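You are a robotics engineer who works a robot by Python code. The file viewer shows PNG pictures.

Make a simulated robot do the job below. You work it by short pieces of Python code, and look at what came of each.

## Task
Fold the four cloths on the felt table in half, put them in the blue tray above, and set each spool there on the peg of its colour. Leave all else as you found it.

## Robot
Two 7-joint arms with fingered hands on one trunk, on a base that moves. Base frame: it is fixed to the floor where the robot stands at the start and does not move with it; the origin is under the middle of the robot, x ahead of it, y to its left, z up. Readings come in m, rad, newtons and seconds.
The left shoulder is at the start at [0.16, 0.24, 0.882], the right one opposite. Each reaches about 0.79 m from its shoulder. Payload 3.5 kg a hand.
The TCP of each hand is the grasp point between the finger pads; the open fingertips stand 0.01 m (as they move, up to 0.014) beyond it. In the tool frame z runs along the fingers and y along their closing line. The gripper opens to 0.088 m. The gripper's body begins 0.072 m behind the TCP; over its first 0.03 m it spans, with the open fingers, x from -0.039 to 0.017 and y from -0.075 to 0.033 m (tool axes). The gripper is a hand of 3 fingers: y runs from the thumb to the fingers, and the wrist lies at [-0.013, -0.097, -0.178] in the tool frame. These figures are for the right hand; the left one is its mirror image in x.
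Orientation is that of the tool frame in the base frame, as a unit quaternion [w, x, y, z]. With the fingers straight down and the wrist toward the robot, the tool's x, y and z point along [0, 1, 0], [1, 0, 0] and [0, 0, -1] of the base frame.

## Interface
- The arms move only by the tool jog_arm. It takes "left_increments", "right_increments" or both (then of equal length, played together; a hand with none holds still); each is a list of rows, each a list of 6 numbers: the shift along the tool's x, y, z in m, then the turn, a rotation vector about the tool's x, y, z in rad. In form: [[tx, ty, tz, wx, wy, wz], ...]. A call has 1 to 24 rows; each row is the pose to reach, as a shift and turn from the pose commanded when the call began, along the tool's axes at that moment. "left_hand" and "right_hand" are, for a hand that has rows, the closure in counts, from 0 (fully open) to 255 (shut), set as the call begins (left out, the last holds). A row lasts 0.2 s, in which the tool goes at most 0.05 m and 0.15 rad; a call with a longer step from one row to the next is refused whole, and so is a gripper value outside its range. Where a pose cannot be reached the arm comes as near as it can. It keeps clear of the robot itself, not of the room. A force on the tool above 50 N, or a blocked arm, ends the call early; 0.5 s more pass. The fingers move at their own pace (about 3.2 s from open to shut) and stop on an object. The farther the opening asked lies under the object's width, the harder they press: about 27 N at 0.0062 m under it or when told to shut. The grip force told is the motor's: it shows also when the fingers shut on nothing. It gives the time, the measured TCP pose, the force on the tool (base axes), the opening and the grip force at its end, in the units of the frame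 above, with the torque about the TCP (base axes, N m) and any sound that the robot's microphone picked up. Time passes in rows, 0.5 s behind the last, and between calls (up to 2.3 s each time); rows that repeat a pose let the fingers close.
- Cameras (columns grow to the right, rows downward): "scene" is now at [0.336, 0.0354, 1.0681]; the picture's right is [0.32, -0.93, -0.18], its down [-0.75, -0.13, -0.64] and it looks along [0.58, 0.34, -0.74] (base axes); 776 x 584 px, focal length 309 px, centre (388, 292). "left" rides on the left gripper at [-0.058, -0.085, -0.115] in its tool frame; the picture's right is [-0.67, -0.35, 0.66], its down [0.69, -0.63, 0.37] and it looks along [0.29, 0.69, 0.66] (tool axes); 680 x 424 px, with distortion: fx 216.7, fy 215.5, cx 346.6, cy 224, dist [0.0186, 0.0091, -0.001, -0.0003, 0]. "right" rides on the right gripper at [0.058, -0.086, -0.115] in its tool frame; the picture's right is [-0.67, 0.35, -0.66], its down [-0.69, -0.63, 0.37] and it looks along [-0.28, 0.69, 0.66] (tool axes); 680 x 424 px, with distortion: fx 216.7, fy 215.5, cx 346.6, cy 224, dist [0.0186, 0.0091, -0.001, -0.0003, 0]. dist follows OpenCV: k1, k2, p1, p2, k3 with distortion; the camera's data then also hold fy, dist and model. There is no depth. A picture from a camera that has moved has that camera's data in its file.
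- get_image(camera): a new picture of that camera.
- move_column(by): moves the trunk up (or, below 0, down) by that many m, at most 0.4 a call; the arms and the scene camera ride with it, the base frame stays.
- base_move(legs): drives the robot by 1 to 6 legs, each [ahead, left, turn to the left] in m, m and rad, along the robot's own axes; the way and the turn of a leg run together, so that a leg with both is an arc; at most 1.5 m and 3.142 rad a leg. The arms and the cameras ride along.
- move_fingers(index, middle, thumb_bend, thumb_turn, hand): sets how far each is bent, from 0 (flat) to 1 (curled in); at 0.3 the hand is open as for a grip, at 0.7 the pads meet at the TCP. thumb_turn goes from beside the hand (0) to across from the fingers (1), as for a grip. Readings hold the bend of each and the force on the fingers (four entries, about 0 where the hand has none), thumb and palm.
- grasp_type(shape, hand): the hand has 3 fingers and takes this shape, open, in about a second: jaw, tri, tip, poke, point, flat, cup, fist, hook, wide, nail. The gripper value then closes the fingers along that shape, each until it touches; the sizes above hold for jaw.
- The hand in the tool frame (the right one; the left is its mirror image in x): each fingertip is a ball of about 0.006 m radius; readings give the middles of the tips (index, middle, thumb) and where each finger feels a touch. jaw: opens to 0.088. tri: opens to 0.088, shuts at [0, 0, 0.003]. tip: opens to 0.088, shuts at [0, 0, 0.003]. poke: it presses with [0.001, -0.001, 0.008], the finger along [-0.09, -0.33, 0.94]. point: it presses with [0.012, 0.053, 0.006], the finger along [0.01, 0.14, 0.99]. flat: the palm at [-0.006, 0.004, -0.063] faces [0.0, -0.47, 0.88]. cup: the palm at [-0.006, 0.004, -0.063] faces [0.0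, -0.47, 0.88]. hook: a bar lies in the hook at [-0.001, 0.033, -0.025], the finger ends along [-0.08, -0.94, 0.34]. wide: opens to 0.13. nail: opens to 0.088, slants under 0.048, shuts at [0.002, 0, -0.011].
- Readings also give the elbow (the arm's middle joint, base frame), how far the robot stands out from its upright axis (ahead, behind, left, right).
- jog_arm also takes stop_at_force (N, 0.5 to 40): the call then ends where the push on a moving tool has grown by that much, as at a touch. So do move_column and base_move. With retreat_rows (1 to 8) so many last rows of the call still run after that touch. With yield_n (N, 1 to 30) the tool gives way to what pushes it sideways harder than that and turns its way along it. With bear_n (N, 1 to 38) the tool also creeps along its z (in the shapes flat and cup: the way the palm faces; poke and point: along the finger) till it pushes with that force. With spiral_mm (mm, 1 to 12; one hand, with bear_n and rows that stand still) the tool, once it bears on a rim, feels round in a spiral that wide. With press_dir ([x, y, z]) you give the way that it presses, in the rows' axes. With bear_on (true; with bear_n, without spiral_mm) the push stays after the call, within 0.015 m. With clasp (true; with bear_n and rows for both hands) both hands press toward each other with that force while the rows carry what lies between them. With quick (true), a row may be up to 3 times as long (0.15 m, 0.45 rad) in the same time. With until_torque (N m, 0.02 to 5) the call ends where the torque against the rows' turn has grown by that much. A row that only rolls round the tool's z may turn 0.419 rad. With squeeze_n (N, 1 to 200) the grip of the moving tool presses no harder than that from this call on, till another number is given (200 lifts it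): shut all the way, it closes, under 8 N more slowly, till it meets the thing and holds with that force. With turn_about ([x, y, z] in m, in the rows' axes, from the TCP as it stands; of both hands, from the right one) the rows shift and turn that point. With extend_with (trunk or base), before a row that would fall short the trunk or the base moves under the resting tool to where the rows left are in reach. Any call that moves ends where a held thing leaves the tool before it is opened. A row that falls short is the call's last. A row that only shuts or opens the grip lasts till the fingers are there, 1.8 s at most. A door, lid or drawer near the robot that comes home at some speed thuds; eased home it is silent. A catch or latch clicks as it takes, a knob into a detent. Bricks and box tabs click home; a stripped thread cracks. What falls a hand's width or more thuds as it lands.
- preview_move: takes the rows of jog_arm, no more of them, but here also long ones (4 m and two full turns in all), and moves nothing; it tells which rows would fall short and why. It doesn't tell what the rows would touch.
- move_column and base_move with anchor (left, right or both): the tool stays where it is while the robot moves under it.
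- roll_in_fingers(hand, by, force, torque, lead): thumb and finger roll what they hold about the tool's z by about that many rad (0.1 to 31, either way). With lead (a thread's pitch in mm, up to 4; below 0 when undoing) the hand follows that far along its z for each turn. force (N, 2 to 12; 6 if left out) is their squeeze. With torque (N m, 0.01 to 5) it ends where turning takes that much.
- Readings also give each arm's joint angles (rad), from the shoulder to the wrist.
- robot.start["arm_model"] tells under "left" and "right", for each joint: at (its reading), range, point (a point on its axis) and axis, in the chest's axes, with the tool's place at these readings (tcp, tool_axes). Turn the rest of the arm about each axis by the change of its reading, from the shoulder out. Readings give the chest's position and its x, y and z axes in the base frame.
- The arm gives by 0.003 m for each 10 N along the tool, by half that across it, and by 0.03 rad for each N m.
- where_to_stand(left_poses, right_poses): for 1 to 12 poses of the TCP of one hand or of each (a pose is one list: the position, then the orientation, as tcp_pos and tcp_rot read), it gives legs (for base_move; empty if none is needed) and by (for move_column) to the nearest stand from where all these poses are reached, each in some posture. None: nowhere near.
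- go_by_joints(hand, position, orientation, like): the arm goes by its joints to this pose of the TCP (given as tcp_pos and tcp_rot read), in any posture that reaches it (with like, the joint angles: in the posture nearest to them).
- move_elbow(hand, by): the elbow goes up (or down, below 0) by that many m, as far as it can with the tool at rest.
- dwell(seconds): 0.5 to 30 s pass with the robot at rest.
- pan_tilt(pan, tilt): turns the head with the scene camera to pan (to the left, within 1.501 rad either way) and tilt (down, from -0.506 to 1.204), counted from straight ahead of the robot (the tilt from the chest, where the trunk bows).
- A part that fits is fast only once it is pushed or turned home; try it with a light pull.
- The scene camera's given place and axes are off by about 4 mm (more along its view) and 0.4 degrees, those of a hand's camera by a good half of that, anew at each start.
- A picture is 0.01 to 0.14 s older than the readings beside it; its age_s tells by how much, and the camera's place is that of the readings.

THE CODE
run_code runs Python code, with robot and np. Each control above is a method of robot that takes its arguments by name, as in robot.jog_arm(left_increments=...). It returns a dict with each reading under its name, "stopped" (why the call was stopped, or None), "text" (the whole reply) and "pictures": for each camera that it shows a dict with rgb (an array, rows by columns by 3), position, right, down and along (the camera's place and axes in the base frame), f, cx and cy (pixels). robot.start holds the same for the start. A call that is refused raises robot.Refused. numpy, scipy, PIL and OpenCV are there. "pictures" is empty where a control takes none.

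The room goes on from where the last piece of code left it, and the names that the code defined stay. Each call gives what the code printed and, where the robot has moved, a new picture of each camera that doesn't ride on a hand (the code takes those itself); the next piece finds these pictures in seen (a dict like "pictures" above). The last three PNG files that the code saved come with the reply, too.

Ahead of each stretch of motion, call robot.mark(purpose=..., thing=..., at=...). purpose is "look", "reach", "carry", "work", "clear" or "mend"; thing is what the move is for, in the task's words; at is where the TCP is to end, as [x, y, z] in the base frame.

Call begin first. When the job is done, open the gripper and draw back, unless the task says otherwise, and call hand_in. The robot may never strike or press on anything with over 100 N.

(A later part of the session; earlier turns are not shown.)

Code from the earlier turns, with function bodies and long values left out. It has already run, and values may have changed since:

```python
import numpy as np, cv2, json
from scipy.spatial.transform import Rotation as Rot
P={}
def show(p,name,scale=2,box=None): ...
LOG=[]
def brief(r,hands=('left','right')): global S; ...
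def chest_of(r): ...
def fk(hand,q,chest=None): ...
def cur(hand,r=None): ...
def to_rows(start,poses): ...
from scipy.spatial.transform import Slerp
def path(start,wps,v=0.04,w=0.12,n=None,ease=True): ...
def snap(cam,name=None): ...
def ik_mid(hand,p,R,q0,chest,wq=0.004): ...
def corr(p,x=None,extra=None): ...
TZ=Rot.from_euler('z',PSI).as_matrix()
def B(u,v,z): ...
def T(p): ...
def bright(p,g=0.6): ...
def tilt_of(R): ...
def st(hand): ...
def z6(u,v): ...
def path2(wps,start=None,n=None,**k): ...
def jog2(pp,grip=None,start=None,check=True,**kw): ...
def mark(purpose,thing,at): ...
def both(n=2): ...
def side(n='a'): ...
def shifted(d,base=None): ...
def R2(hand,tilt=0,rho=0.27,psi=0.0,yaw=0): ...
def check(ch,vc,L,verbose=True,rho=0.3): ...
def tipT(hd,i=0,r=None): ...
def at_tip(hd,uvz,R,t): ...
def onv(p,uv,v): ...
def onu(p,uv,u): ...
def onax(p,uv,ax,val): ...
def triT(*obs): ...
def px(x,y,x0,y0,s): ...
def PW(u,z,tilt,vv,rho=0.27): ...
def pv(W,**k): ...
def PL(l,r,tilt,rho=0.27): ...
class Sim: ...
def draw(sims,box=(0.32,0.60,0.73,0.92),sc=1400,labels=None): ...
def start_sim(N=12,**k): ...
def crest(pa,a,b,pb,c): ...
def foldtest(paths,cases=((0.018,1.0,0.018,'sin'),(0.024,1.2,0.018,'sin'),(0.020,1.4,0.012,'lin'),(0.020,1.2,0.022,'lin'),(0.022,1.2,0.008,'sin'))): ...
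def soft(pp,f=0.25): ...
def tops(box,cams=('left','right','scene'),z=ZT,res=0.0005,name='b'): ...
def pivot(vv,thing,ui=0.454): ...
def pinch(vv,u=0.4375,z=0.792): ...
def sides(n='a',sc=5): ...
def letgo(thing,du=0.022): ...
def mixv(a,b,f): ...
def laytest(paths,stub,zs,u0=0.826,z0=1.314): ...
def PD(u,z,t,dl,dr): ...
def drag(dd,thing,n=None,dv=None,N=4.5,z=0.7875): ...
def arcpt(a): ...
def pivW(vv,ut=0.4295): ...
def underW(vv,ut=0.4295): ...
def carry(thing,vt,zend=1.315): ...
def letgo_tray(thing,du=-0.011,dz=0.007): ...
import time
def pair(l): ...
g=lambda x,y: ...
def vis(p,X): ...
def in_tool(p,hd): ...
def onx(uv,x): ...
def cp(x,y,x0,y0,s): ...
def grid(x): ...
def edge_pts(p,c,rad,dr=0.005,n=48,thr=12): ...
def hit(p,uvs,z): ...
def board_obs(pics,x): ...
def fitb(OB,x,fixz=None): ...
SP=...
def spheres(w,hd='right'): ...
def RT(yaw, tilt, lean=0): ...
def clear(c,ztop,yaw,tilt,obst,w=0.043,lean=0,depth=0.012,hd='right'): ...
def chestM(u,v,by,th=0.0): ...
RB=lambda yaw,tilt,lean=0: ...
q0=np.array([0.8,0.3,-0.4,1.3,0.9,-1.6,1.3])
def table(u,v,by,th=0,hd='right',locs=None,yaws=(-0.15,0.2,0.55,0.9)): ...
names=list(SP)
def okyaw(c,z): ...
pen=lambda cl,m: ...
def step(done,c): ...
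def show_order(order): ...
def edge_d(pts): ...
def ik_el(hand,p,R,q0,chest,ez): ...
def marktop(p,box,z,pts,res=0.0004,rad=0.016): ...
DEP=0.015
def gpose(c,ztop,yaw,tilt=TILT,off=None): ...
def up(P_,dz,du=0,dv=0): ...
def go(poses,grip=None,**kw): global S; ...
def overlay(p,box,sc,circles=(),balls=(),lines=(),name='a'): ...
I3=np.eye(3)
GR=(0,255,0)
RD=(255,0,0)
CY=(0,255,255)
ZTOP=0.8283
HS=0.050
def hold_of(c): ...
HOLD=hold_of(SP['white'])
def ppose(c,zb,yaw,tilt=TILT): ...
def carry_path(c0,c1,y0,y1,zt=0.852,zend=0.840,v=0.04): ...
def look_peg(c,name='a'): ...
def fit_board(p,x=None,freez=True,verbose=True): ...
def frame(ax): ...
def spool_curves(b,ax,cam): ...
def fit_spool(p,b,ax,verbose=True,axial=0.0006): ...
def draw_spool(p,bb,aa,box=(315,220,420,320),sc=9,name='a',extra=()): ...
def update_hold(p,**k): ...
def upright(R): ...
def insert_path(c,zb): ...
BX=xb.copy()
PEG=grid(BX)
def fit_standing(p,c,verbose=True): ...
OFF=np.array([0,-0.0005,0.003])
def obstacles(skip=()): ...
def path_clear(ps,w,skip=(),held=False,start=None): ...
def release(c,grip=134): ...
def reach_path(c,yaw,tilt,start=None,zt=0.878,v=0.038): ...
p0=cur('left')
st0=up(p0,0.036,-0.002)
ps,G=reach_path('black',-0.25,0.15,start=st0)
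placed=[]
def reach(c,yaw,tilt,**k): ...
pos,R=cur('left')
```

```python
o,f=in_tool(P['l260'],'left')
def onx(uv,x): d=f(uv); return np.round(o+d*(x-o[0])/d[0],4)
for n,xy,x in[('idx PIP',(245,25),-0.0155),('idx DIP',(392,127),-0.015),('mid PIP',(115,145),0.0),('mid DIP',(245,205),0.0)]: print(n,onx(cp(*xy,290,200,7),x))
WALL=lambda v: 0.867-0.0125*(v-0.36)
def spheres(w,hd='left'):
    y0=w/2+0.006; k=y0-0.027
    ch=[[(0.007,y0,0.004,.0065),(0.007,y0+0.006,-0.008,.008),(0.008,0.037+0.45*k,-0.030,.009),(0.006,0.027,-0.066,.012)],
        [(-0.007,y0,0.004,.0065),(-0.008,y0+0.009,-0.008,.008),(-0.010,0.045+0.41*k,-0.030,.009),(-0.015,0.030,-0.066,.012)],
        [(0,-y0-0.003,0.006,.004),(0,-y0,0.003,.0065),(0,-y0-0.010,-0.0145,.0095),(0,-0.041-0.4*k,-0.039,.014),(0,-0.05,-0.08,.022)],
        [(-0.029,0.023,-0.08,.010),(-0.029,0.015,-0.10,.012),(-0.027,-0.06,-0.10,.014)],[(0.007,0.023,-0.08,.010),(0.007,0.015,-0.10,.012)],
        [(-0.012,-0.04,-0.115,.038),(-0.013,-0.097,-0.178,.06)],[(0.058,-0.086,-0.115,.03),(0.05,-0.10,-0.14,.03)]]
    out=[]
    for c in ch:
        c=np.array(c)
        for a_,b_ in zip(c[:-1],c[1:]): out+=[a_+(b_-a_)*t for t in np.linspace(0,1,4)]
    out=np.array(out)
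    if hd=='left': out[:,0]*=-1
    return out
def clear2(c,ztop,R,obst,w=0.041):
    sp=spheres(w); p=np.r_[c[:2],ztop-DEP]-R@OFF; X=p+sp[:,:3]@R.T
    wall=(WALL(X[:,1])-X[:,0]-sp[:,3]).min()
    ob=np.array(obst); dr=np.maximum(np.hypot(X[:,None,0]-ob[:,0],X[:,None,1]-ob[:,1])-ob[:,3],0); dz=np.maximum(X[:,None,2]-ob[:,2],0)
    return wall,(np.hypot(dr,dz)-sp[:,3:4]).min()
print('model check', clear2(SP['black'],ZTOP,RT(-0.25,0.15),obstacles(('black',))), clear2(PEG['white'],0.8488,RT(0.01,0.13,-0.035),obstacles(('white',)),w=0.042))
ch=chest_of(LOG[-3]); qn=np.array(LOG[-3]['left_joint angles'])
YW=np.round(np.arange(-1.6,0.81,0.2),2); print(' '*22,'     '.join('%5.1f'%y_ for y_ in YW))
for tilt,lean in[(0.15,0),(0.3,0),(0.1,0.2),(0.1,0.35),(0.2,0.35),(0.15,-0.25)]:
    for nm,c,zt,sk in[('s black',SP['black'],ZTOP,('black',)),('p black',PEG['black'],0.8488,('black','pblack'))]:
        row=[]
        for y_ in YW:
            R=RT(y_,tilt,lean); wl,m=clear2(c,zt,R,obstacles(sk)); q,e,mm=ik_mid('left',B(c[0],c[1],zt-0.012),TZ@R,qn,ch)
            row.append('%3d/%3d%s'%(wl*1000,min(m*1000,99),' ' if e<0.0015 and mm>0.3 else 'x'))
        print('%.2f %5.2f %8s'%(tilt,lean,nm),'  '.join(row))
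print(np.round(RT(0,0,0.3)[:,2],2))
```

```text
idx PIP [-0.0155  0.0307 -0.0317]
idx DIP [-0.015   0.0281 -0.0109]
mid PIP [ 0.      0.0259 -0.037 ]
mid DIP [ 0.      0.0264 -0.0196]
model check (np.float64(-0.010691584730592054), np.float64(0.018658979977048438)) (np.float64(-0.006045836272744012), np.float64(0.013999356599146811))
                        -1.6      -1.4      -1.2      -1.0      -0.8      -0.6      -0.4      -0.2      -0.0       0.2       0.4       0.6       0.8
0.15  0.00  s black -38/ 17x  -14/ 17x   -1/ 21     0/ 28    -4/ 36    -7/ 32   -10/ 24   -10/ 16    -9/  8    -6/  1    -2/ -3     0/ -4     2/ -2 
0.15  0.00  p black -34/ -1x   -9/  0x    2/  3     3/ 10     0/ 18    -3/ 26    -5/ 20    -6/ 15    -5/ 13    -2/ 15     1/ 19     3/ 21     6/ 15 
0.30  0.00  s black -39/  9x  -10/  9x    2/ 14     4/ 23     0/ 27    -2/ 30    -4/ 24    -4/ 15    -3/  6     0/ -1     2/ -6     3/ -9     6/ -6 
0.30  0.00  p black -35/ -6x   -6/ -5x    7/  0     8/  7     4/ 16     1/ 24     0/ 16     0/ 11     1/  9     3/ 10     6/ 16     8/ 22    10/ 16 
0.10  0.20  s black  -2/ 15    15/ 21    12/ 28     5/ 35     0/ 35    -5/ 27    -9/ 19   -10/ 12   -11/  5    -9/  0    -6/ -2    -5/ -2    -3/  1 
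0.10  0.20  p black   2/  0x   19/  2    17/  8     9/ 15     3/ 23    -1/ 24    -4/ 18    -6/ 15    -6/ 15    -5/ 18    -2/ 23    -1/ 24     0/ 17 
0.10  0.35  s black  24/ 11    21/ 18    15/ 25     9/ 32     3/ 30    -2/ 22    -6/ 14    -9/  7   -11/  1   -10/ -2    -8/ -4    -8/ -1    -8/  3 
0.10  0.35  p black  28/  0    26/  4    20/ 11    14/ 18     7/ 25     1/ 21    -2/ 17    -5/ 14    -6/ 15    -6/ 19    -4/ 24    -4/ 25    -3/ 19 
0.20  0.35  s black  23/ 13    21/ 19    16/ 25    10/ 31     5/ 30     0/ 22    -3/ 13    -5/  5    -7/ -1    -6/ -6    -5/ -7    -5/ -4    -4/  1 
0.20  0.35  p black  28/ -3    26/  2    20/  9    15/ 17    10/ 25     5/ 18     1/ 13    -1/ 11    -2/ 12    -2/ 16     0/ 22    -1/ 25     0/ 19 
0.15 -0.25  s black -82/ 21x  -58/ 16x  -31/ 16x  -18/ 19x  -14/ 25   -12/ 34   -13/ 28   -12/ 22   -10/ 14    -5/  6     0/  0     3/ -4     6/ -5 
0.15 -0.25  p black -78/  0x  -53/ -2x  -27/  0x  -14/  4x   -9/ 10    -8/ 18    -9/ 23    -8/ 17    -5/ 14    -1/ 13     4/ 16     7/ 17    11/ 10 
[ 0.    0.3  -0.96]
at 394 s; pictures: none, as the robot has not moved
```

```python
G=gpose(SP['black'],ZTOP,-0.25,0.15)
tips=np.array(S['left_fingertips']); cm=np.array([[0.834,0.396,0.819],[0.837,0.41,0.819],[0.784,0.415,0.811]])
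d=(cm-(G[0]+tips@G[1].T)).mean(0); print(d)
start=(G[0]+d,G[1])
ps=[(B(0.8228,0.3665,0.834),RB(-0.26,0.19)),(B(0.8195,0.367,0.846),RB(-0.28,0.19)),(B(0.813,0.368,0.857),RB(-0.38,0.18,0.03)),(B(0.811,0.368,0.860),RB(-0.50,0.17,0.06))]
mark('mend','black spool',ps[-1][0])
rows=to_rows(start,ps); print(robot.preview_move(left_increments=rows)['text'])
r=brief(robot.jog_arm(left_increments=rows),('left',)); st('left')
a=snap('left'); print(fit_standing(a,'black')); show(bright(a),'a',2)
```

```text
[ 0.0016 -0.0004  0.0016]
every row is in reach
left fingertips at the last pose, as now bent (base frame): [[0.812, 0.39, 0.861], [0.818, 0.403, 0.862], [0.768, 0.421, 0.852]]
t 396.2 stopped None base [0.1115, 0.1706, 0.059] chest [0.1675, 0.1742, 1.0551]
  left pos [0.7913, 0.4091, 0.86] rot [0.055, 0.842, 0.532, 0.071] F [-0.6, -0.2, 0.9] w 0.0424 gf 0.2 elbow [0.43, 0.609, 0.98]
    q [1.223, 0.969, -0.738, 1.501, 1.372, -1.115, 0.517] ff [0.1, 0.1, 0.1, 0.0, 0.1, 0.1] tips [[-0.0082, 0.0273, 0.0028], [0.0076, 0.0266, 0.0027], [-0.0002, -0.0287, 0.0033]]
  > left joints allow a turn about the tool's z of: [1.222, -1.92]
  bend [0.51, 0.51, 0.51, 1.0] T [0.8111 0.3682 0.86  ] Fm None tq [0.16, 0.02, -0.02] tilt/roll/yaw [ 0.169  0.061 -0.5  ]
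saved l261
(array([0.8277, 0.3686, 0.0047]), 22)
at 396 s; pictures: scene, a.png
```

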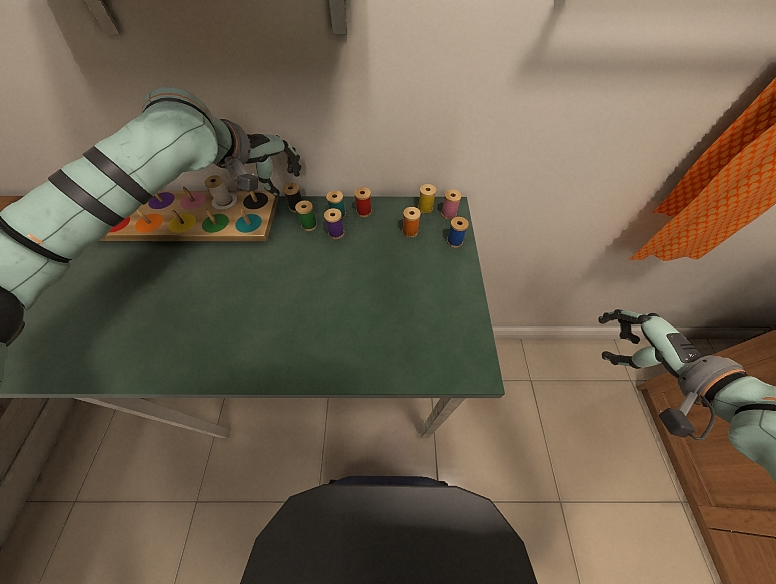

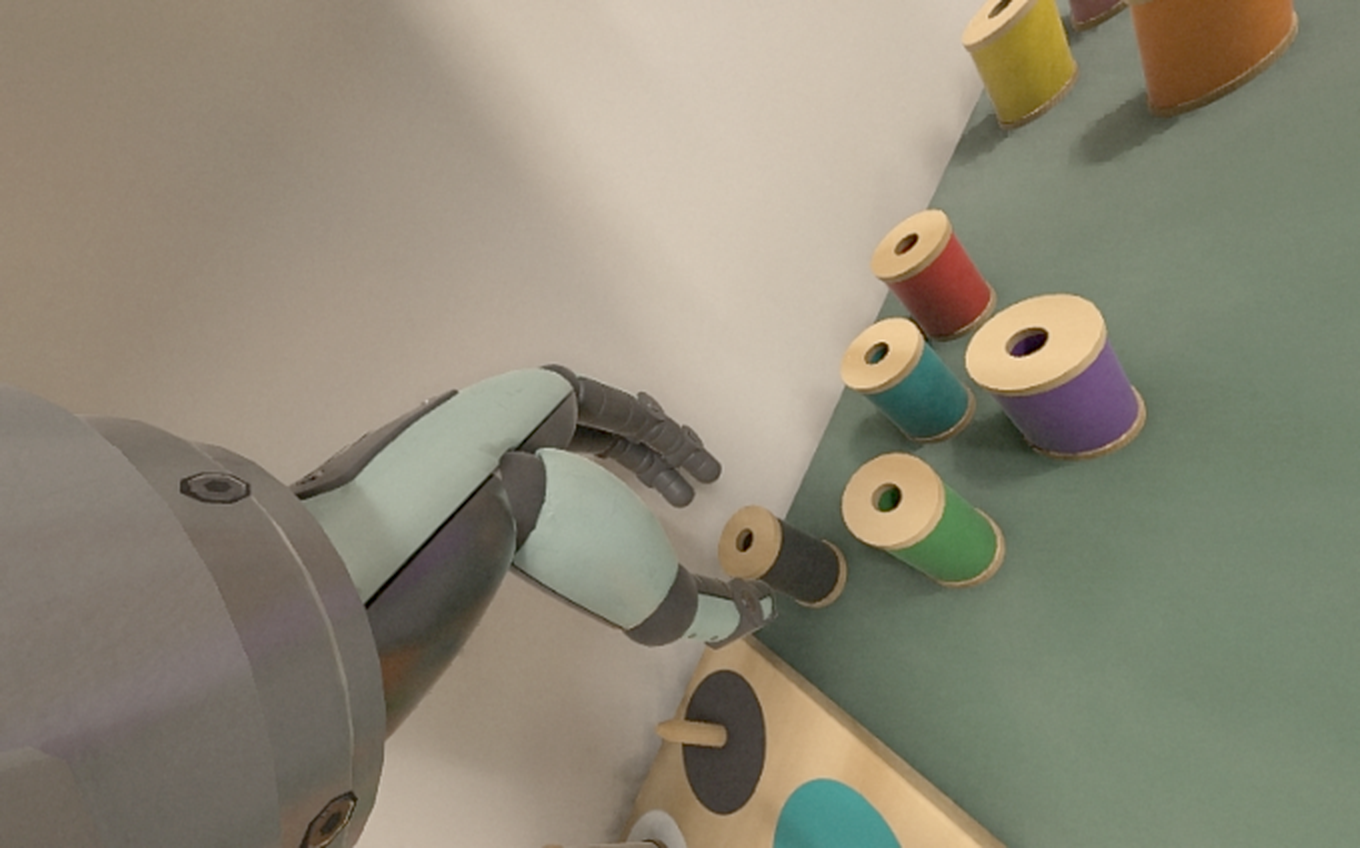

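```python
def path_clear(ps,w,skip=(),held=False,start=None):
    sp=spheres(w); ob=np.array(obstacles(skip)); al=[start or cur('left')]+list(ps); mw=mo=mh=ms=1
    for (pa,Ra),(pb,Rb) in zip(al[:-1],al[1:]):
        sl=Slerp([0,1],Rot.from_matrix([Ra,Rb]))
        for t in (0.25,0.5,0.75,1):
            p=pa+(pb-pa)*t; R=sl(t).as_matrix(); X=(p+sp[:,:3]@R.T)@TZ
            mw=min(mw,(WALL(X[:,1])-X[:,0]-sp[:,3]).min()); ms=min(ms,(1.14-X[:,2]-sp[:,3]).min())
            dr=np.maximum(np.hypot(X[:,None,0]-ob[:,0],X[:,None,1]-ob[:,1])-ob[:,3],0); dz=np.maximum(X[:,None,2]-ob[:,2],0); mo=min(mo,(np.hypot(dr,dz)-sp[:,3:4]).min())
            if held:
                b=T(p+R@HOLD['b']); mh=min(mh,np.hypot(np.maximum(np.hypot(b[0]-ob[:,0],b[1]-ob[:,1])-ob[:,3]-0.016,0),np.maximum(b[2]-ob[:,2],0)).min())
    return dict(wall=round(float(mw)*1000,1),fingers=round(float(mo)*1000,1),held=round(float(mh)*1000,1),shelf=round(float(ms)*1000))
def gpose(c,ztop,yaw,tilt=0.1,lean=0):
    R=RB(yaw,tilt,lean); return B(c[0],c[1],ztop-DEP)-R@OFF,R
def look_spool(c):
    a=snap('left'); fs=fit_standing(a,c); print('seen at',fs,'planned',SP[c])
    pos,R=cur('left'); cc=fs[0][:2] if fs else SP[c]
    print('axis in tool mm',np.round(1000*R.T@(B(cc[0],cc[1],ZTOP-DEP)-pos),1))
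    overlay(a,(290,200,440,350),6,circles=[(B(*cc,ZTOP),0.016,I3,GR),(B(*cc,ZTOP),0.005,I3,GR),(B(*cc,ZTOP-HS),0.016,I3,GR)],balls=[(pos+R@np.array(t),0.006,RD) for t in S['left_fingertips']])
    return a,cc
SP['black']=(0.8277,0.3686)
G=gpose(SP['black'],ZTOP,-1.15,0.08,0.24)
ps=path(cur('left'),[(B(0.816,0.369,0.861),RB(-0.9,0.12,0.17)),up(G,0.034)],w=0.125)+[up(G,dz) for dz in (0.023,0.012,0.004,0)]
print(len(ps),path_clear(ps,0.042,skip=('black',)),path_clear(ps,0.042))
mark('reach','black spool',G[0]); r=go(ps)
a,cc=look_spool('black')
```

```text
11 {'wall': 8.8, 'fingers': 29.8, 'held': 1000.0, 'shelf': 55} {'wall': 8.8, 'fingers': 3.9, 'held': 1000.0, 'shelf': 55}
t 399.2 stopped None TCP [0.8275 0.368  0.8155] err mm [ 0.4 -0.1 -0.7] F [-0.4, -1.5, 1.1] w 0.0424 gf 0.0 elbow [0.4816 0.5482 0.962 ]
   ff [0.0, 0.1, 0.0, 0.0, 0.1, 0.0] tips [[-0.0082, 0.0273, 0.0028], [0.0076, 0.0266, 0.0027], [-0.0002, -0.0287, 0.0033]] rot [ 0.076  0.239 -1.153] q [1.246, 0.81, -0.672, 1.124, 1.817, -1.204, -0.56]
saved l262
seen at (array([0.8296, 0.3681, 0.0054]), 18) planned (0.8277, 0.3686)
axis in tool mm [1.3 0.6 2.6]
at 399 s; pictures: scene, a.png
```

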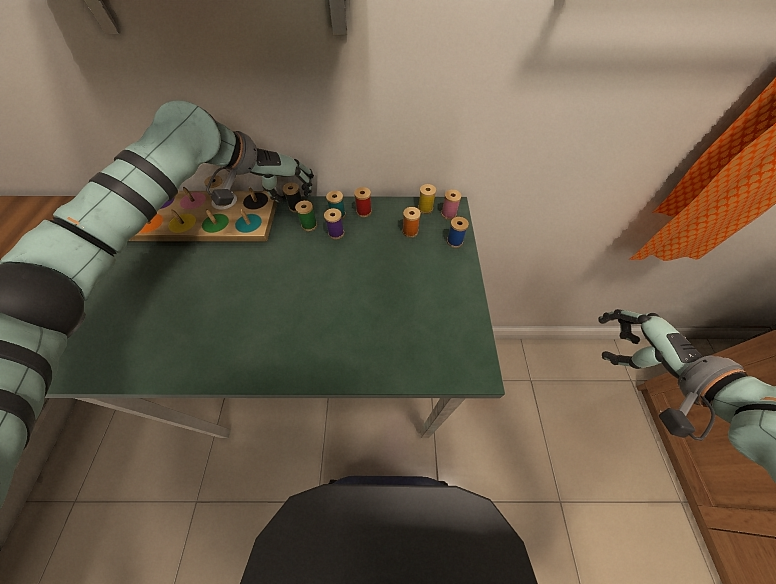

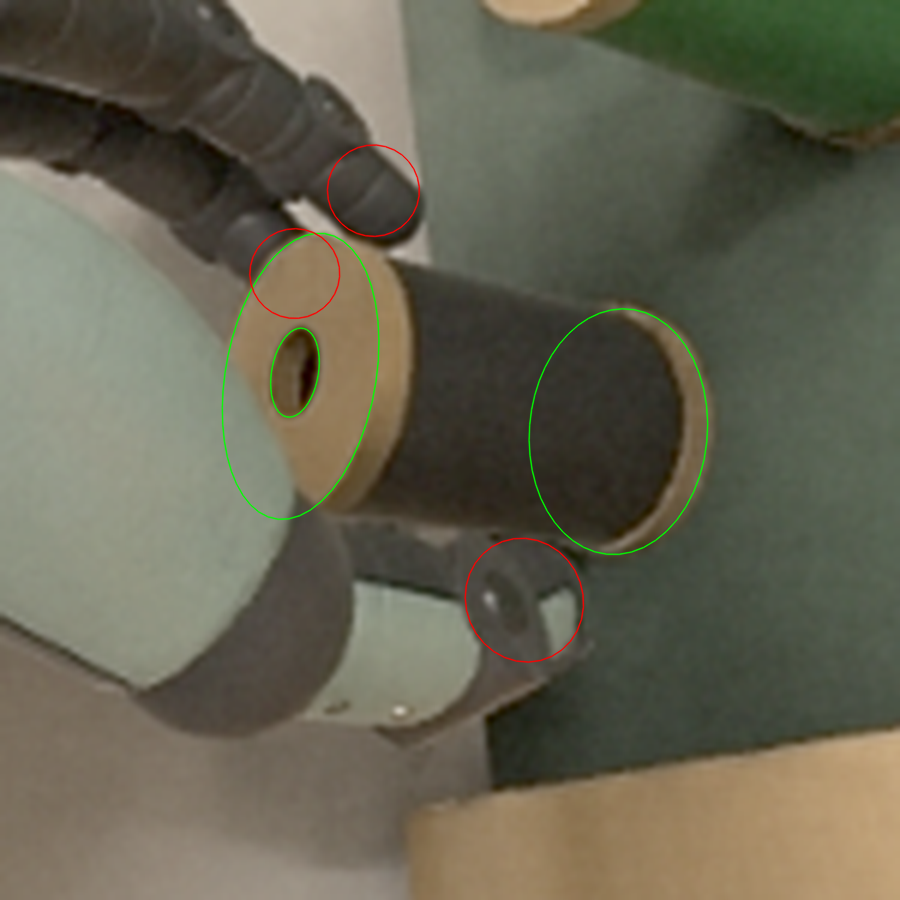

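```python
def hold_of(c):
    p,R=cur('left'); return dict(b=R.T@(B(c[0],c[1],ZTOP-HS)-p), ax=R.T@np.array([0,0,1.]))
def grab(cc):
    global HOLD
    HOLD=hold_of(cc); r=go([cur('left')]*3,grip=255,squeeze_n=6)
    assert 0.021<r['left_gripper_width']<0.033 and r['left_grip_force']>2.5
def carry_path(c0,c1,dyaw,zt=0.852,zend=0.840,v=0.034,bow=0.0):
    R0_=cur('left')[1]; c0=np.array(c0[:2]);c1=np.array(c1[:2]); d=c1-c0; L=np.linalg.norm(d); e=d/L
    def pp_(s_,z,bw=0):
        R=Rot.from_euler('z',dyaw*np.clip((s_-0.004)/(L-0.02),0,1)).as_matrix()@R0_; c=c0+e*s_
        return B(c[0]-bw*bow,c[1],z)-R@HOLD['b'],R
    W=[pp_(0,0.812),pp_(0.003,zt-0.008,0.15)]
    if L>0.12: W+=[pp_(0.04,zt+0.004,0.8),pp_(L-0.04,zt+0.004,0.8)]
    else: W+=[pp_(L/2,zt+0.003,1)]
    W+=[pp_(L-0.006,zt-0.001,0.15),pp_(L,zend)]
    ps=path(cur('left'),W,v=v,w=0.11)
    return ps[:-1]+[(ps[-1][0]+0.25*(ps[-2][0]-ps[-1][0]),ps[-1][1]),ps[-1]]
def take(c,cc,dyaw,**k):
    ps=carry_path(cc,PEG[c],dyaw,**k)
    cl=path_clear(ps,0.031,skip=(c,'p'+c),held=True); print('carry',len(ps),cl)
    assert cl['wall']>4 and cl['fingers']>3 and cl['held']>4 and cl['shelf']>20
    mark('carry',c+' spool',ps[-1][0]-[0,0,0.041]); return go(ps)
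def check_peg(c):
    global BX,PEG
    a=snap('left'); bb,aa=update_hold(a); BX=fit_board(a); PEG=grid(BX)
    print('hole - peg mm',np.round(1000*(T(bb)-PEG[c]),1))
    pos,R=cur('left'); circ=[]; lines=[(X,GR) for _,X in spool_curves(bb,aa,np.array(corr(a)['position']))]
    for k in PEG:
        circ.append((B(*PEG[k]),0.025,I3,CY)); lines.append(([B(*PEG[k]),B(*PEG[k])+[0,0,0.035]],RD))
    overlay(a,(290,205,470,385),6,circles=circ,lines=lines)
    ps=insert_path(PEG[c],BX[2]+0.0002); print('insert',np.round(tilt_of(ps[-1][1]),2),path_clear(ps,0.031,skip=(c,'p'+c)),'open',path_clear([up(ps[-1],0.036)],0.040,skip=(c,'p'+c),start=ps[-1]))
    return ps
cc=(0.8287,0.3683)
grab(cc); take('black',cc,0.08,bow=0.006); ps=check_peg('black')
```

```text
t 400.8 stopped None TCP [0.827  0.3684 0.8161] err mm [-0.6  0.4  0.6] F [-0.2, -1.0, 0.9] w 0.0246 gf 6.1 elbow [0.4806 0.5492 0.963 ]
   ff [3.1, 2.5, 0.0, 0.0, 5.5, 0.0] tips [[-0.0083, 0.0182, 0.003], [0.0079, 0.0181, 0.0026], [0.0002, -0.0202, 0.0015]] rot [ 0.076  0.239 -1.153] q [1.244, 0.812, -0.672, 1.129, 1.817, -1.204, -0.557]
  > left_touch: [[-0.0057, 0.0143, 0.0042], [0.0068, 0.0147, 0.0037], [0.0011, -0.016, 0.0024]]
carry 7 {'wall': 12.2, 'fingers': 29.1, 'held': 29.9, 'shelf': 20}
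Traceback (most recent call last):
  File "code193", line 34, in <module>
    grab(cc); take('black',cc,0.08,bow=0.006); ps=check_peg('black')
              ~~~~^^^^^^^^^^^^^^^^^^^^^^^^^^^
  File "code193", line 21, in take
    assert cl['wall']>4 and cl['fingers']>3 and cl['held']>4 and cl['shelf']>20
           ^^^^^^^^^^^^^^^^^^^^^^^^^^^^^^^^^^^^^^^^^^^^^^^^^^^^^^^^^^^^^^^^^^^^
AssertionError
at 401 s; pictures: scene
```

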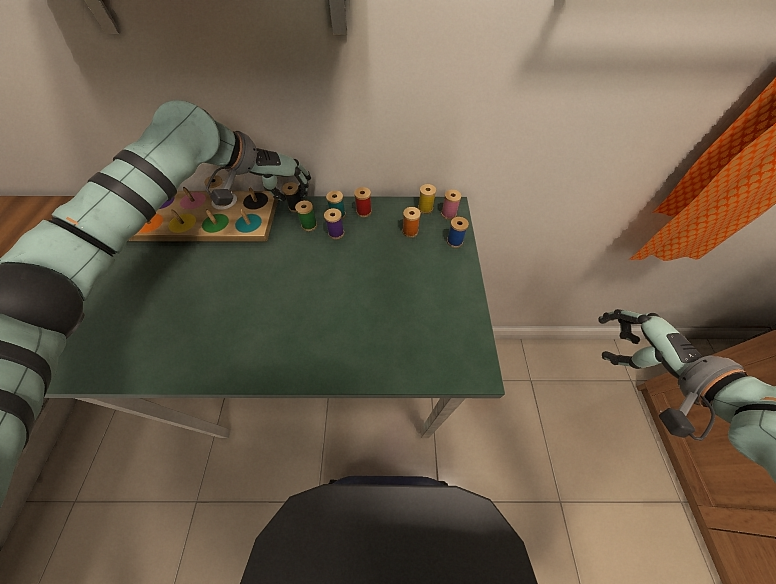

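```python
b=snap('right'); s=snap('scene')
t,R,pts,axs=fk('left',np.array(S['left_joint angles']),chest_of(S)); print(np.round([T(p_) for p_ in pts],3), np.round(TZ.T@axs[5],2))
pos,R=cur('left'); wr=pos+R@np.array([0.013,-0.097,-0.178]); print(T(wr))
im1=overlay(b,(0,0,680,424),2,balls=[(wr,0.06,GR),(wr,0.09,RD)],name='a')
im2=overlay(s,(80,40,380,280),4,balls=[(wr,0.06,GR),(wr,0.09,RD)],name='b')
```

```text
saved r263
saved s264
[[0.209 0.337 1.046]
 [0.231 0.401 1.054]
 [0.3   0.451 1.024]
 [0.479 0.547 0.963]
 [0.574 0.534 0.962]
 [0.751 0.456 0.988]
 [0.775 0.427 0.948]] [-0.79 -0.38  0.48]
[0.7552 0.457  0.9842]
at 401 s; pictures: a.png, b.png
```

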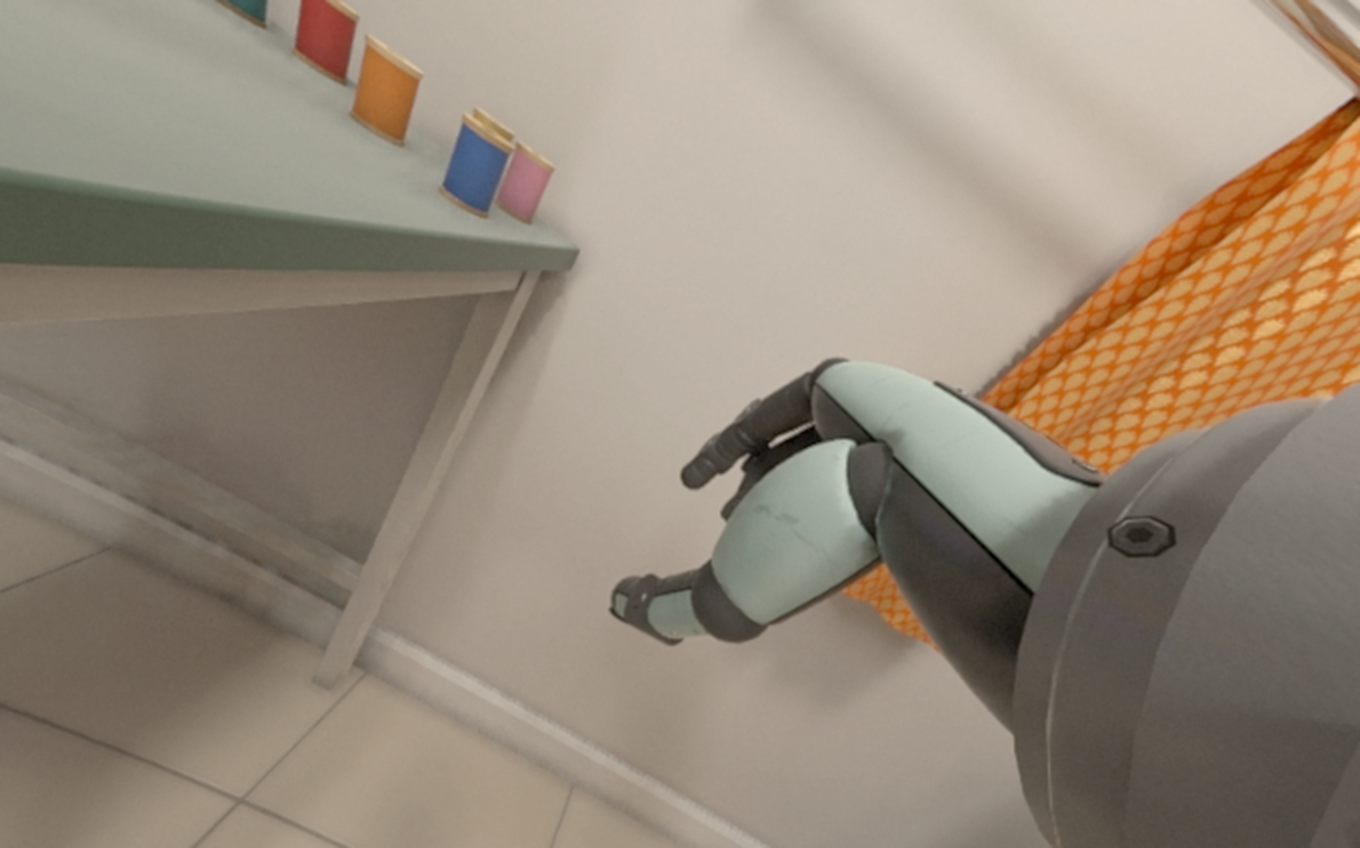

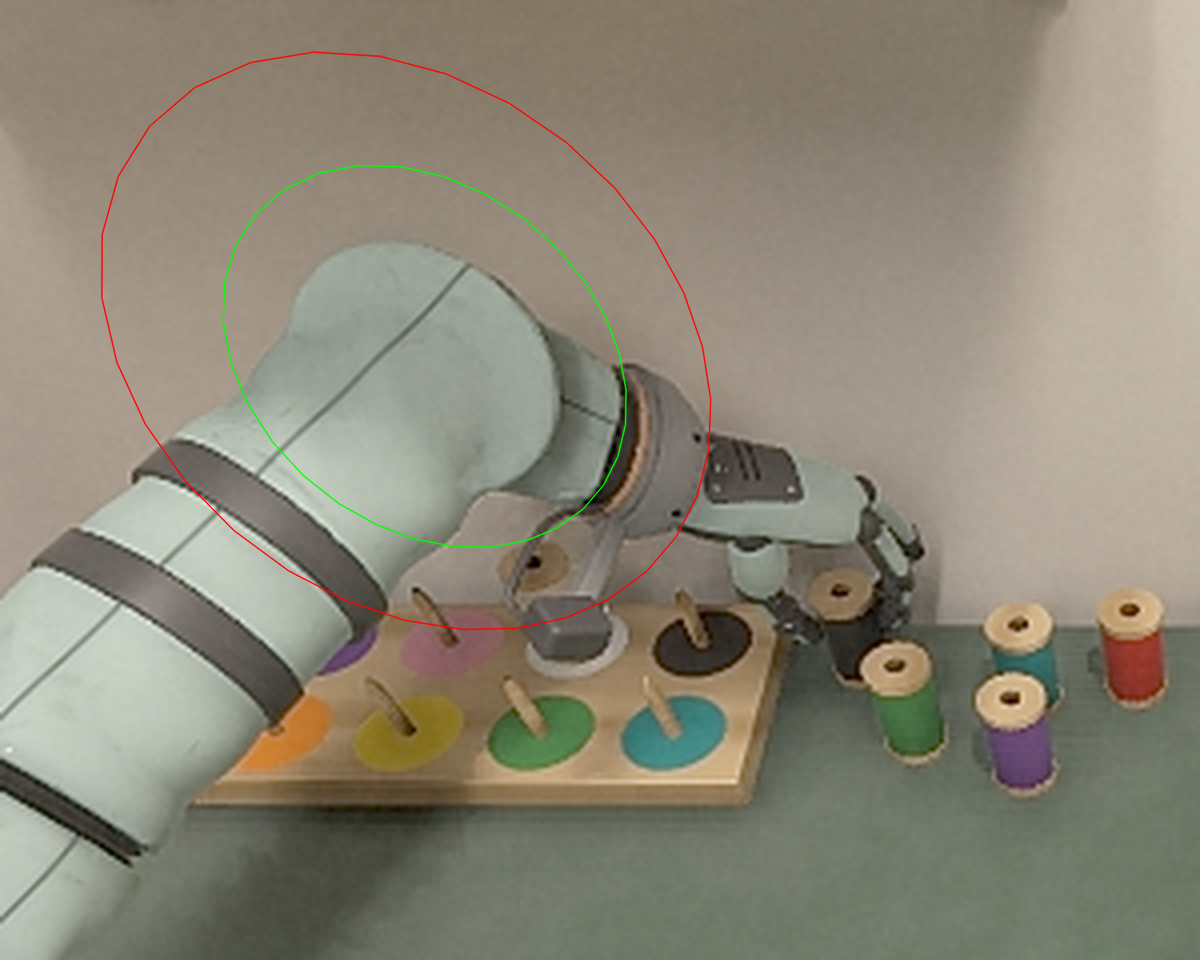

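```python
def take(c,cc,dyaw,**k):
    ps=carry_path(cc,PEG[c],dyaw,**k)
    cl=path_clear(ps,0.031,skip=(c,'p'+c),held=True); print('carry',len(ps),cl)
    assert cl['wall']>4 and cl['fingers']>3 and cl['held']>4 and cl['shelf']>8
    mark('carry',c+' spool',ps[-1][0]-[0,0,0.041]); return go(ps)
take('black',cc,0.08,bow=0.003,zt=0.846,v=0.03); ps=check_peg('black')
```

```text
carry 7 {'wall': 12.2, 'fingers': 29.0, 'held': 29.9, 'shelf': 26}
t 402.7 stopped None TCP [0.8215 0.446  0.877 ] err mm [ 0.5  0.4 -0.2] F [-1.1, -2.4, 0.5] w 0.0246 gf 5.9 elbow [0.4636 0.5881 0.994 ]
   ff [3.3, 2.7, 0.0, 0.0, 5.5, 0.0] tips [[-0.0071, 0.0178, 0.0039], [0.0079, 0.0181, 0.0026], [0.0002, -0.0202, 0.0015]] rot [ 0.078  0.238 -1.076] q [1.257, 0.981, -0.597, 1.161, 1.937, -1.332, -0.51]
  > left_touch: [[-0.0058, 0.0143, 0.0038], [0.0063, 0.0139, 0.0033], [0.0011, -0.0156, 0.0033]]
saved l265
spool bottom [0.8235 0.448  0.8408] lean [-0.036 -0.012] shift mm [0.9 1.7 1. ] rms 0.19 {np.str_('foot'): 24, np.str_('hole'): 25, np.str_('rim'): 11, np.str_('side'): 14, np.str_('flange'): 16}
board [0.79   0.5754 0.799  0.0143 0.0624 0.0644] med 0.13 [('white', 42), ('black', 46), ('green', 33), ('teal', 48)]
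hole - peg mm [ 0.4  1.  41.8]
code179:4: RuntimeWarning: invalid value encountered in cast
  tp=lambda uv: np.round(((np.array(uv).reshape(-1,2)-[x0,y0]+0.5)*sc-0.5)*16).astype('i4')
insert [ 0.07  0.21 -1.07] {'wall': 12.8, 'fingers': 16.6, 'held': 1000.0, 'shelf': 34} open {'wall': 11.9, 'fingers': 16.2, 'held': 1000.0, 'shelf': 39}
at 403 s; pictures: scene, a.png
```

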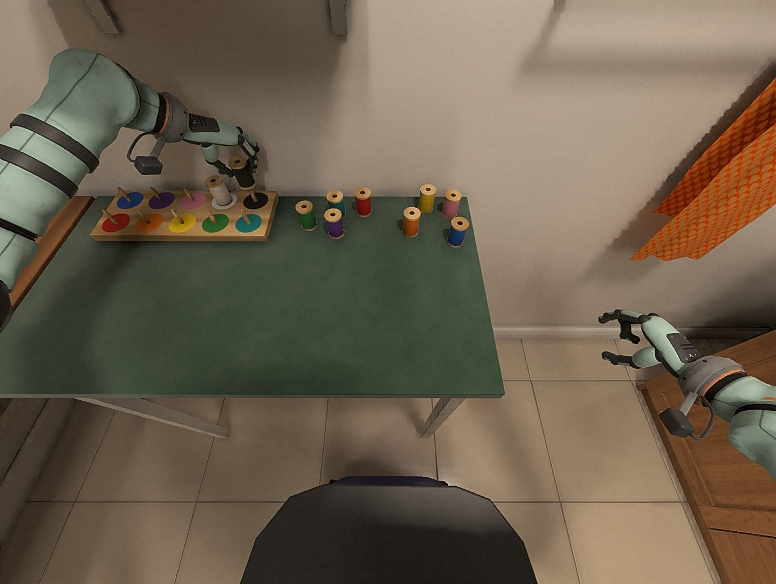

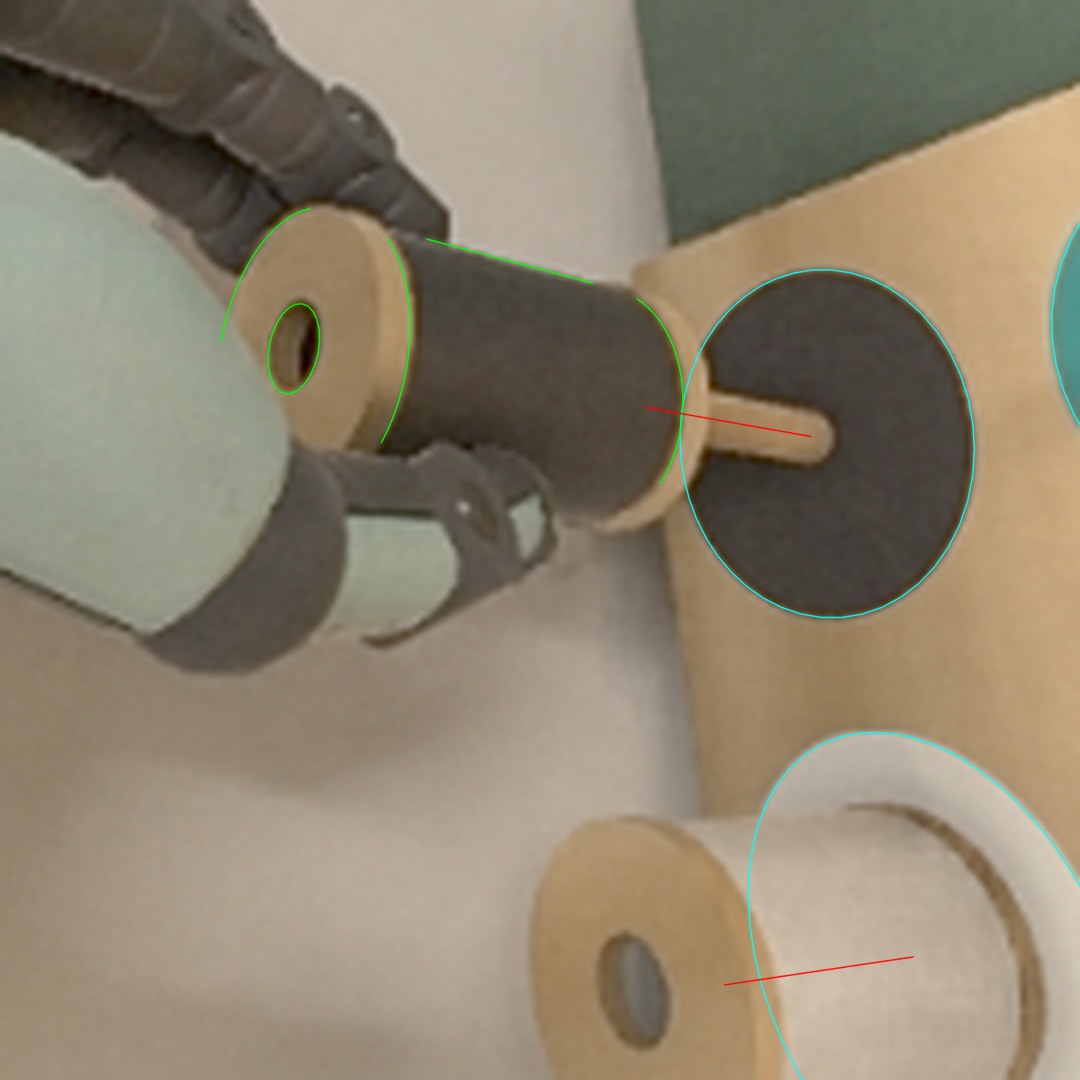

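```python
def insert(c,ps):
    mark('carry',c+' spool',ps[-1][0]); r=go(ps,stop_at_force=6)
    a=snap('left'); pos,R=cur('left'); bb,aa=fit_spool(a,pos+R@HOLD['b'],R@HOLD['ax'],axial=0.002); x=fit_board(a)
    d=T(bb)-grid(x)[c]; print('seated: hole - peg mm',np.round(1000*d,1))
    overlay(a,(290,205,470,385),5,circles=[(B(*grid(x)[k]),0.025,I3,CY) for k in (c,)],lines=[(X,GR) for _,X in spool_curves(bb,aa,np.array(corr(a)['position']))],name='b')
    return r['stopped'] is None and np.hypot(*d[:2])<0.0025 and d[2]<0.003
ok=insert('black',ps); print(ok)
ch=chest_of(S); qn=np.array(S['left_joint angles'])
YW=np.round(np.arange(-1.3,1.11,0.2),2)
def rowfor(c,zt,ob,tilt,lean,w):
    row=[]
    for y_ in YW:
        R=RT(y_,tilt,lean); wl,m=clear2(c,zt,R,ob,w); q,e,mm=ik_mid('left',B(c[0],c[1],zt-0.012),TZ@R,q0,ch)
        row.append(('%3d/%2d'%(min(wl*1000,99),min(m*1000,99))) if e<0.0015 and mm>0.25 else '   x  ')
    return ' '.join(row)
keep=list(placed); placed=['white','black']
print(' '*24,' '.join('%6.1f'%y_ for y_ in YW))
for c,opts in [('green',[(0.1,0)]),('blue',[(0.15,-0.2),(0.2,0)]),('red',[(0.15,0),(0.1,0.15)]),('teal',[(0.1,0.1)]),('purple',[(0.15,-0.2),(0.1,0.25)]),('pink',[(0.15,-0.2),(0.1,0.25)]),('orange',[(0.1,0)]),('yellow',[(0.1,0.25),(0.25,0)])]:
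    for tilt,lean in opts:
        print('%7s %.2f %5.2f pick '%(c,tilt,lean),rowfor(SP[c],ZTOP,obstacles((c,)),tilt,lean,0.0415))
        print('%18s place'%'',rowfor(PEG[c],0.8488,obstacles((c,'p'+c)),tilt,lean,0.040))
    placed.append(c)
placed=keep
```

```text
t 405.1 stopped None TCP [0.8224 0.4447 0.8359] err mm [ 0.3 -0.6  0.5] F [-0.9, -0.4, 0.7] w 0.0246 gf 5.8 elbow [0.4642 0.5811 0.98  ]
   ff [3.3, 2.5, 0.0, 0.1, 5.5, 0.0] tips [[-0.0071, 0.0178, 0.0039], [0.0079, 0.0181, 0.0026], [0.0002, -0.0202, 0.0015]] rot [ 0.07   0.211 -1.073] q [1.222, 0.939, -0.632, 1.098, 1.937, -1.269, -0.585]
  > left_touch: [[-0.006, 0.0143, 0.0046], [0.0059, 0.014, 0.003], [0.0009, -0.0169, 0.0039]]
saved l266
spool bottom [0.8237 0.4458 0.7996] lean [-0.012  0.004] shift mm [ 0.2 -0.7 -0. ] rms 0.32 {np.str_('foot'): 23, np.str_('hole'): 25, np.str_('rim'): 13, np.str_('side'): 14, np.str_('flange'): 16}
board [0.79   0.5751 0.7989 0.0141 0.0624 0.0644] med 0.13 [('white', 25), ('black', 34), ('green', 28), ('teal', 46)]
seated: hole - peg mm [ 0.6 -1.   0.7]
True
                           -1.3   -1.1   -0.9   -0.7   -0.5   -0.3   -0.1    0.1    0.3    0.5    0.7    0.9    1.1
  green 0.10  0.00 pick   47/ 3  48/ 4  48/ 6  43/ 7  40/10  38/15  39/21  40/28  44/22  48/14  50/ 7  54/ 1  54/-2
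                   place  61/19  62/24  63/17  58/10  55/ 5  53/ 3  53/ 3  55/ 6  59/ 6  62/ 8  65/12  68/18  69/23
   blue 0.15 -0.20 pick   56/24  76/30  79/25  82/19  80/14  80/12  81/13  84/17  89/19  94/21    x      x      x  
                   place    x      x      x      x      x      x      x    -4/14   0/15   5/19   8/25  12/32  17/27
   blue 0.20  0.00 pick   92/28  93/36  92/29  88/23  85/19  84/16  84/16  86/18  89/19    x      x      x      x  
                   place    x      x      x      x      x    -4/16  -4/13  -2/13   1/16   4/21   6/28   9/30  11/23
    red 0.15  0.00 pick    9/-9  10/-5   9/ 0   5/ 6   2/13   1/18   1/24   3/32   6/29  10/24  12/17  15/10    x  
                   place    x      x      x      x    57/ 6  55/ 4  56/ 4  58/ 7  61/ 7  64/ 9  67/13  70/18  71/24
    red 0.10  0.15 pick   21/-7  19/-3  12/ 3   7/10   3/17   1/22   0/29   1/35   3/29   6/24   7/18    x      x  
                   place    x      x    67/19  62/12  58/ 7  55/ 4  54/ 3  55/ 6  58/ 5  60/ 6  62/10  65/15  53/21
   teal 0.10  0.10 pick   28/26  27/19  22/11  17/ 4  13/-2  11/-9  11/-9  12/-9  15/-7  18/ 0  19/ 7  23/14  15/20
                   place  71/ 4  70/10  65/17  60/12  56/ 7  54/ 4  54/ 3  55/ 6  58/ 5  61/ 7  63/10  66/13  58/ 8
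 purple 0.15 -0.20 pick   35/62  55/61  58/65  61/73  59/83  59/93  60/99  63/99  68/99  73/99  76/89  80/79  84/72
                   place    x      x      x      x      x    -8/20  -7/15  -4/14   0/15   5/19   8/14  12/ 8  16/ 5
 purple 0.10  0.25 pick   89/86  82/86  75/87  69/90  65/94  62/99  60/99  61/88  62/70  64/55  65/47  68/46    x  
                   place    x      x     7/20   1/24  -2/21  -5/16  -7/15  -6/16  -5/21  -3/27  -2/21   0/15 -18/ 9
   pink 0.15 -0.20 pick     x      x      x     8/20   6/28   5/28   7/22  10/14  15/ 7    x      x      x      x  
                   place    x      x      x      x    -8/24  -9/20  -7/15  -4/14   0/15   5/19   8/14  12/ 8  16/ 5
   pink 0.10  0.25 pick   36/ 7  29/14  22/19  16/25  12/30   9/28    x      x      x      x      x      x      x  
                   place    x    14/ 6   7/ 9   1/14  -2/20  -5/16  -7/15  -7/16  -5/21  -3/21  -2/16   0/ 9 -18/ 3
 orange 0.10  0.00 pick   63/23  64/17  64/13  59/11  56/13  55/16  55/16  57/19  60/24  64/30  66/36    x      x  
                   place    x      x    63/14  58/10  55/ 5  53/ 3  54/ 3  56/ 6  59/ 6  63/ 8  65/12  69/11  69/ 6
 yellow 0.10  0.25 pick   20/99  13/99   6/99   0/99  -3/99  -6/99  -8/99    x      x      x      x      x      x  
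                   place  83/ 6  76/ 6  69/ 9  64/14  59/ 8  56/ 5  55/ 4  55/ 5  57/ 4  59/ 5  60/ 8  62/ 9  44/ 3
 yellow 0.25  0.00 pick     x     5/99   3/99   0/99  -2/99  -3/99  -3/99  -1/99   1/99    x      x      x      x  
                   place    x    68/ 4  66/12  63/12  60/ 8  59/ 6  60/ 7  61/ 9  65/ 9  68/10  69/14  72/13  76/ 5
at 405 s; pictures: scene, b.png
```

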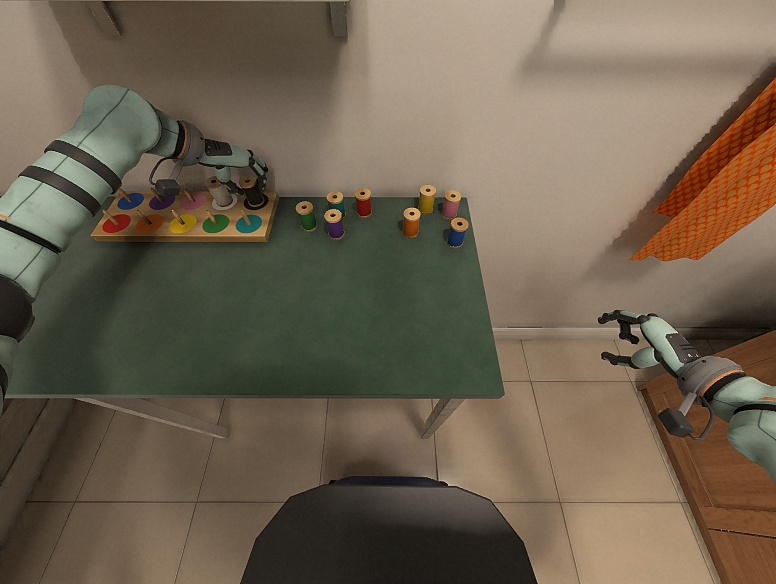

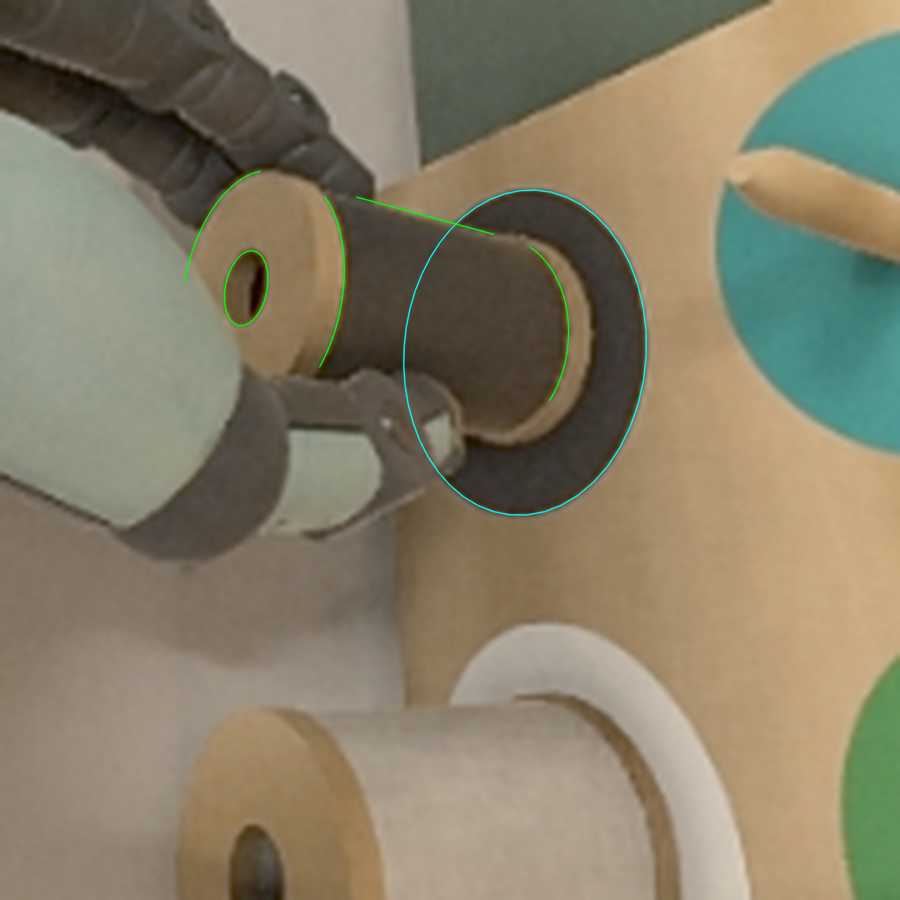

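```python
DEP=0.0135
t0=time.time()
rest=[c for c in names if c not in('white','black')]
YW=np.round(np.arange(-1.3,1.11,0.1),2); OPT=[(0.1,0.0),(0.1,0.22),(0.2,0.0),(0.15,-0.2)]
def ikrow(c,zt,tilt,lean):
    out=[]
    for y_ in YW[::2]:
        q,e,mm=ik_mid('left',B(c[0],c[1],zt-0.012),RB(y_,tilt,lean),q0,ch); out.append(mm if e<0.0015 else -0.3)
    return np.interp(YW,YW[::2],out)
TAB={}
for c in rest:
    for o in OPT:
        Rs=[RT(y_,*o) for y_ in YW]
        far=[(0,0,0,0.001)]
        d=dict(ms=ikrow(SP[c],ZTOP,*o),mp=ikrow(PEG[c],0.8488,*o))
        d['ws']=np.array([clear2(SP[c],ZTOP,R,far,0.0415)[0] for R in Rs])
        d['wp']=np.array([min(clear2(PEG[c],0.8488,R,[(*PEG[k][:2],0.834,0.004) for k in PEG if k!=c]+[(*PEG[k][:2],0.8488,0.016) for k in('white','black')],0.040)) for R in Rs])
        d['cs']={k:np.array([clear2(SP[c],ZTOP,R,[(*SP[k],ZTOP,0.016)],0.0415)[1] for R in Rs]) for k in rest if k!=c}
        d['cp']={k:np.array([clear2(PEG[c],0.8488,R,[(*PEG[k][:2],0.8488,0.016)],0.040)[1] for R in Rs]) for k in rest if k!=c}
        TAB[c,o]=d
print(time.time()-t0)
```

```text
66.08444166183472
at 405 s; pictures: none, as the robot has not moved
```

```python
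pen=lambda cl,m: (np.maximum(0,0.012-cl)*1000)**2/6+np.where(m<0.25,1e3,0)+np.maximum(0,0.5-m)*6
DY=np.abs(YW[:,None]-YW[None,:]); rot=lambda d_: 0.9*d_+0.5*np.maximum(0,d_-1.0)
def plan(done0,y0):
    st0=np.full(len(YW),1e9); st0[np.abs(YW-y0).argmin()]=0
    best={frozenset(done0):(st0,[[] for _ in YW])}
    for n in range(len(rest)-len(done0)):
        nb={}
        for d,(cost,seqs) in best.items():
            A=cost[:,None]+rot(DY); ia=A.argmin(0); ca=A.min(0)
            for c in rest:
                if c in d: continue
                for o in OPT:
                    t=TAB[c,o]
                    cs=np.min([t['ws']]+[t['cs'][k] for k in rest if k not in d and k!=c],0); cp_=np.min([t['wp']]+[t['cp'][k] for k in d],0)
                    M=(ca+pen(cs,t['ms']))[:,None]+rot(DY)+pen(cp_,t['mp'])[None,:]+abs(o[1])*1.5+(o[0]-0.1)*4
                    ib=M.argmin(0); cb=M.min(0); k=d|{c}
                    if k not in nb: nb[k]=(np.full(len(YW),1e9),[None]*len(YW))
                    for j in np.nonzero(cb<nb[k][0])[0]:
                        i=ib[j]; nb[k][0][j]=cb[j]; nb[k][1][j]=seqs[ia[i]]+[(c,o,float(YW[i]),round(cs[i]*1000),round(float(t['ms'][i]),2),float(YW[j]),round(cp_[j]*1000),round(float(t['mp'][j]),2))]
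        best=nb
    cost,seqs=list(best.values())[0]; j=cost.argmin(); print(cost[j])
    for s_ in seqs[j]: print(s_)
    return seqs[j]
SEQ=plan([],-1.1)
```

```text
7.176246172892805
('pink', (0.1, 0.22), -1.0, 17, 0.46, -1.0, 9, 0.65)
('yellow', (0.1, 0.22), -1.1, 12, 0.53, -1.0, 24, 1.03)
('orange', (0.1, 0.0), -0.9, 44, 0.69, -0.8, 16, 0.72)
('blue', (0.15, -0.2), -0.1, 82, 0.51, 0.9, 13, 1.01)
('teal', (0.1, 0.0), 0.9, 13, 0.44, 0.7, 13, 0.64)
('green', (0.1, 0.0), 0.6, 11, 0.6, 0.7, 13, 0.72)
('red', (0.1, 0.0), 0.7, 11, 0.48, 0.7, 13, 1.19)
('purple', (0.15, -0.2), 0.7, 77, 0.49, 0.8, 10, 1.19)
at 405 s; pictures: none, as the robot has not moved
```

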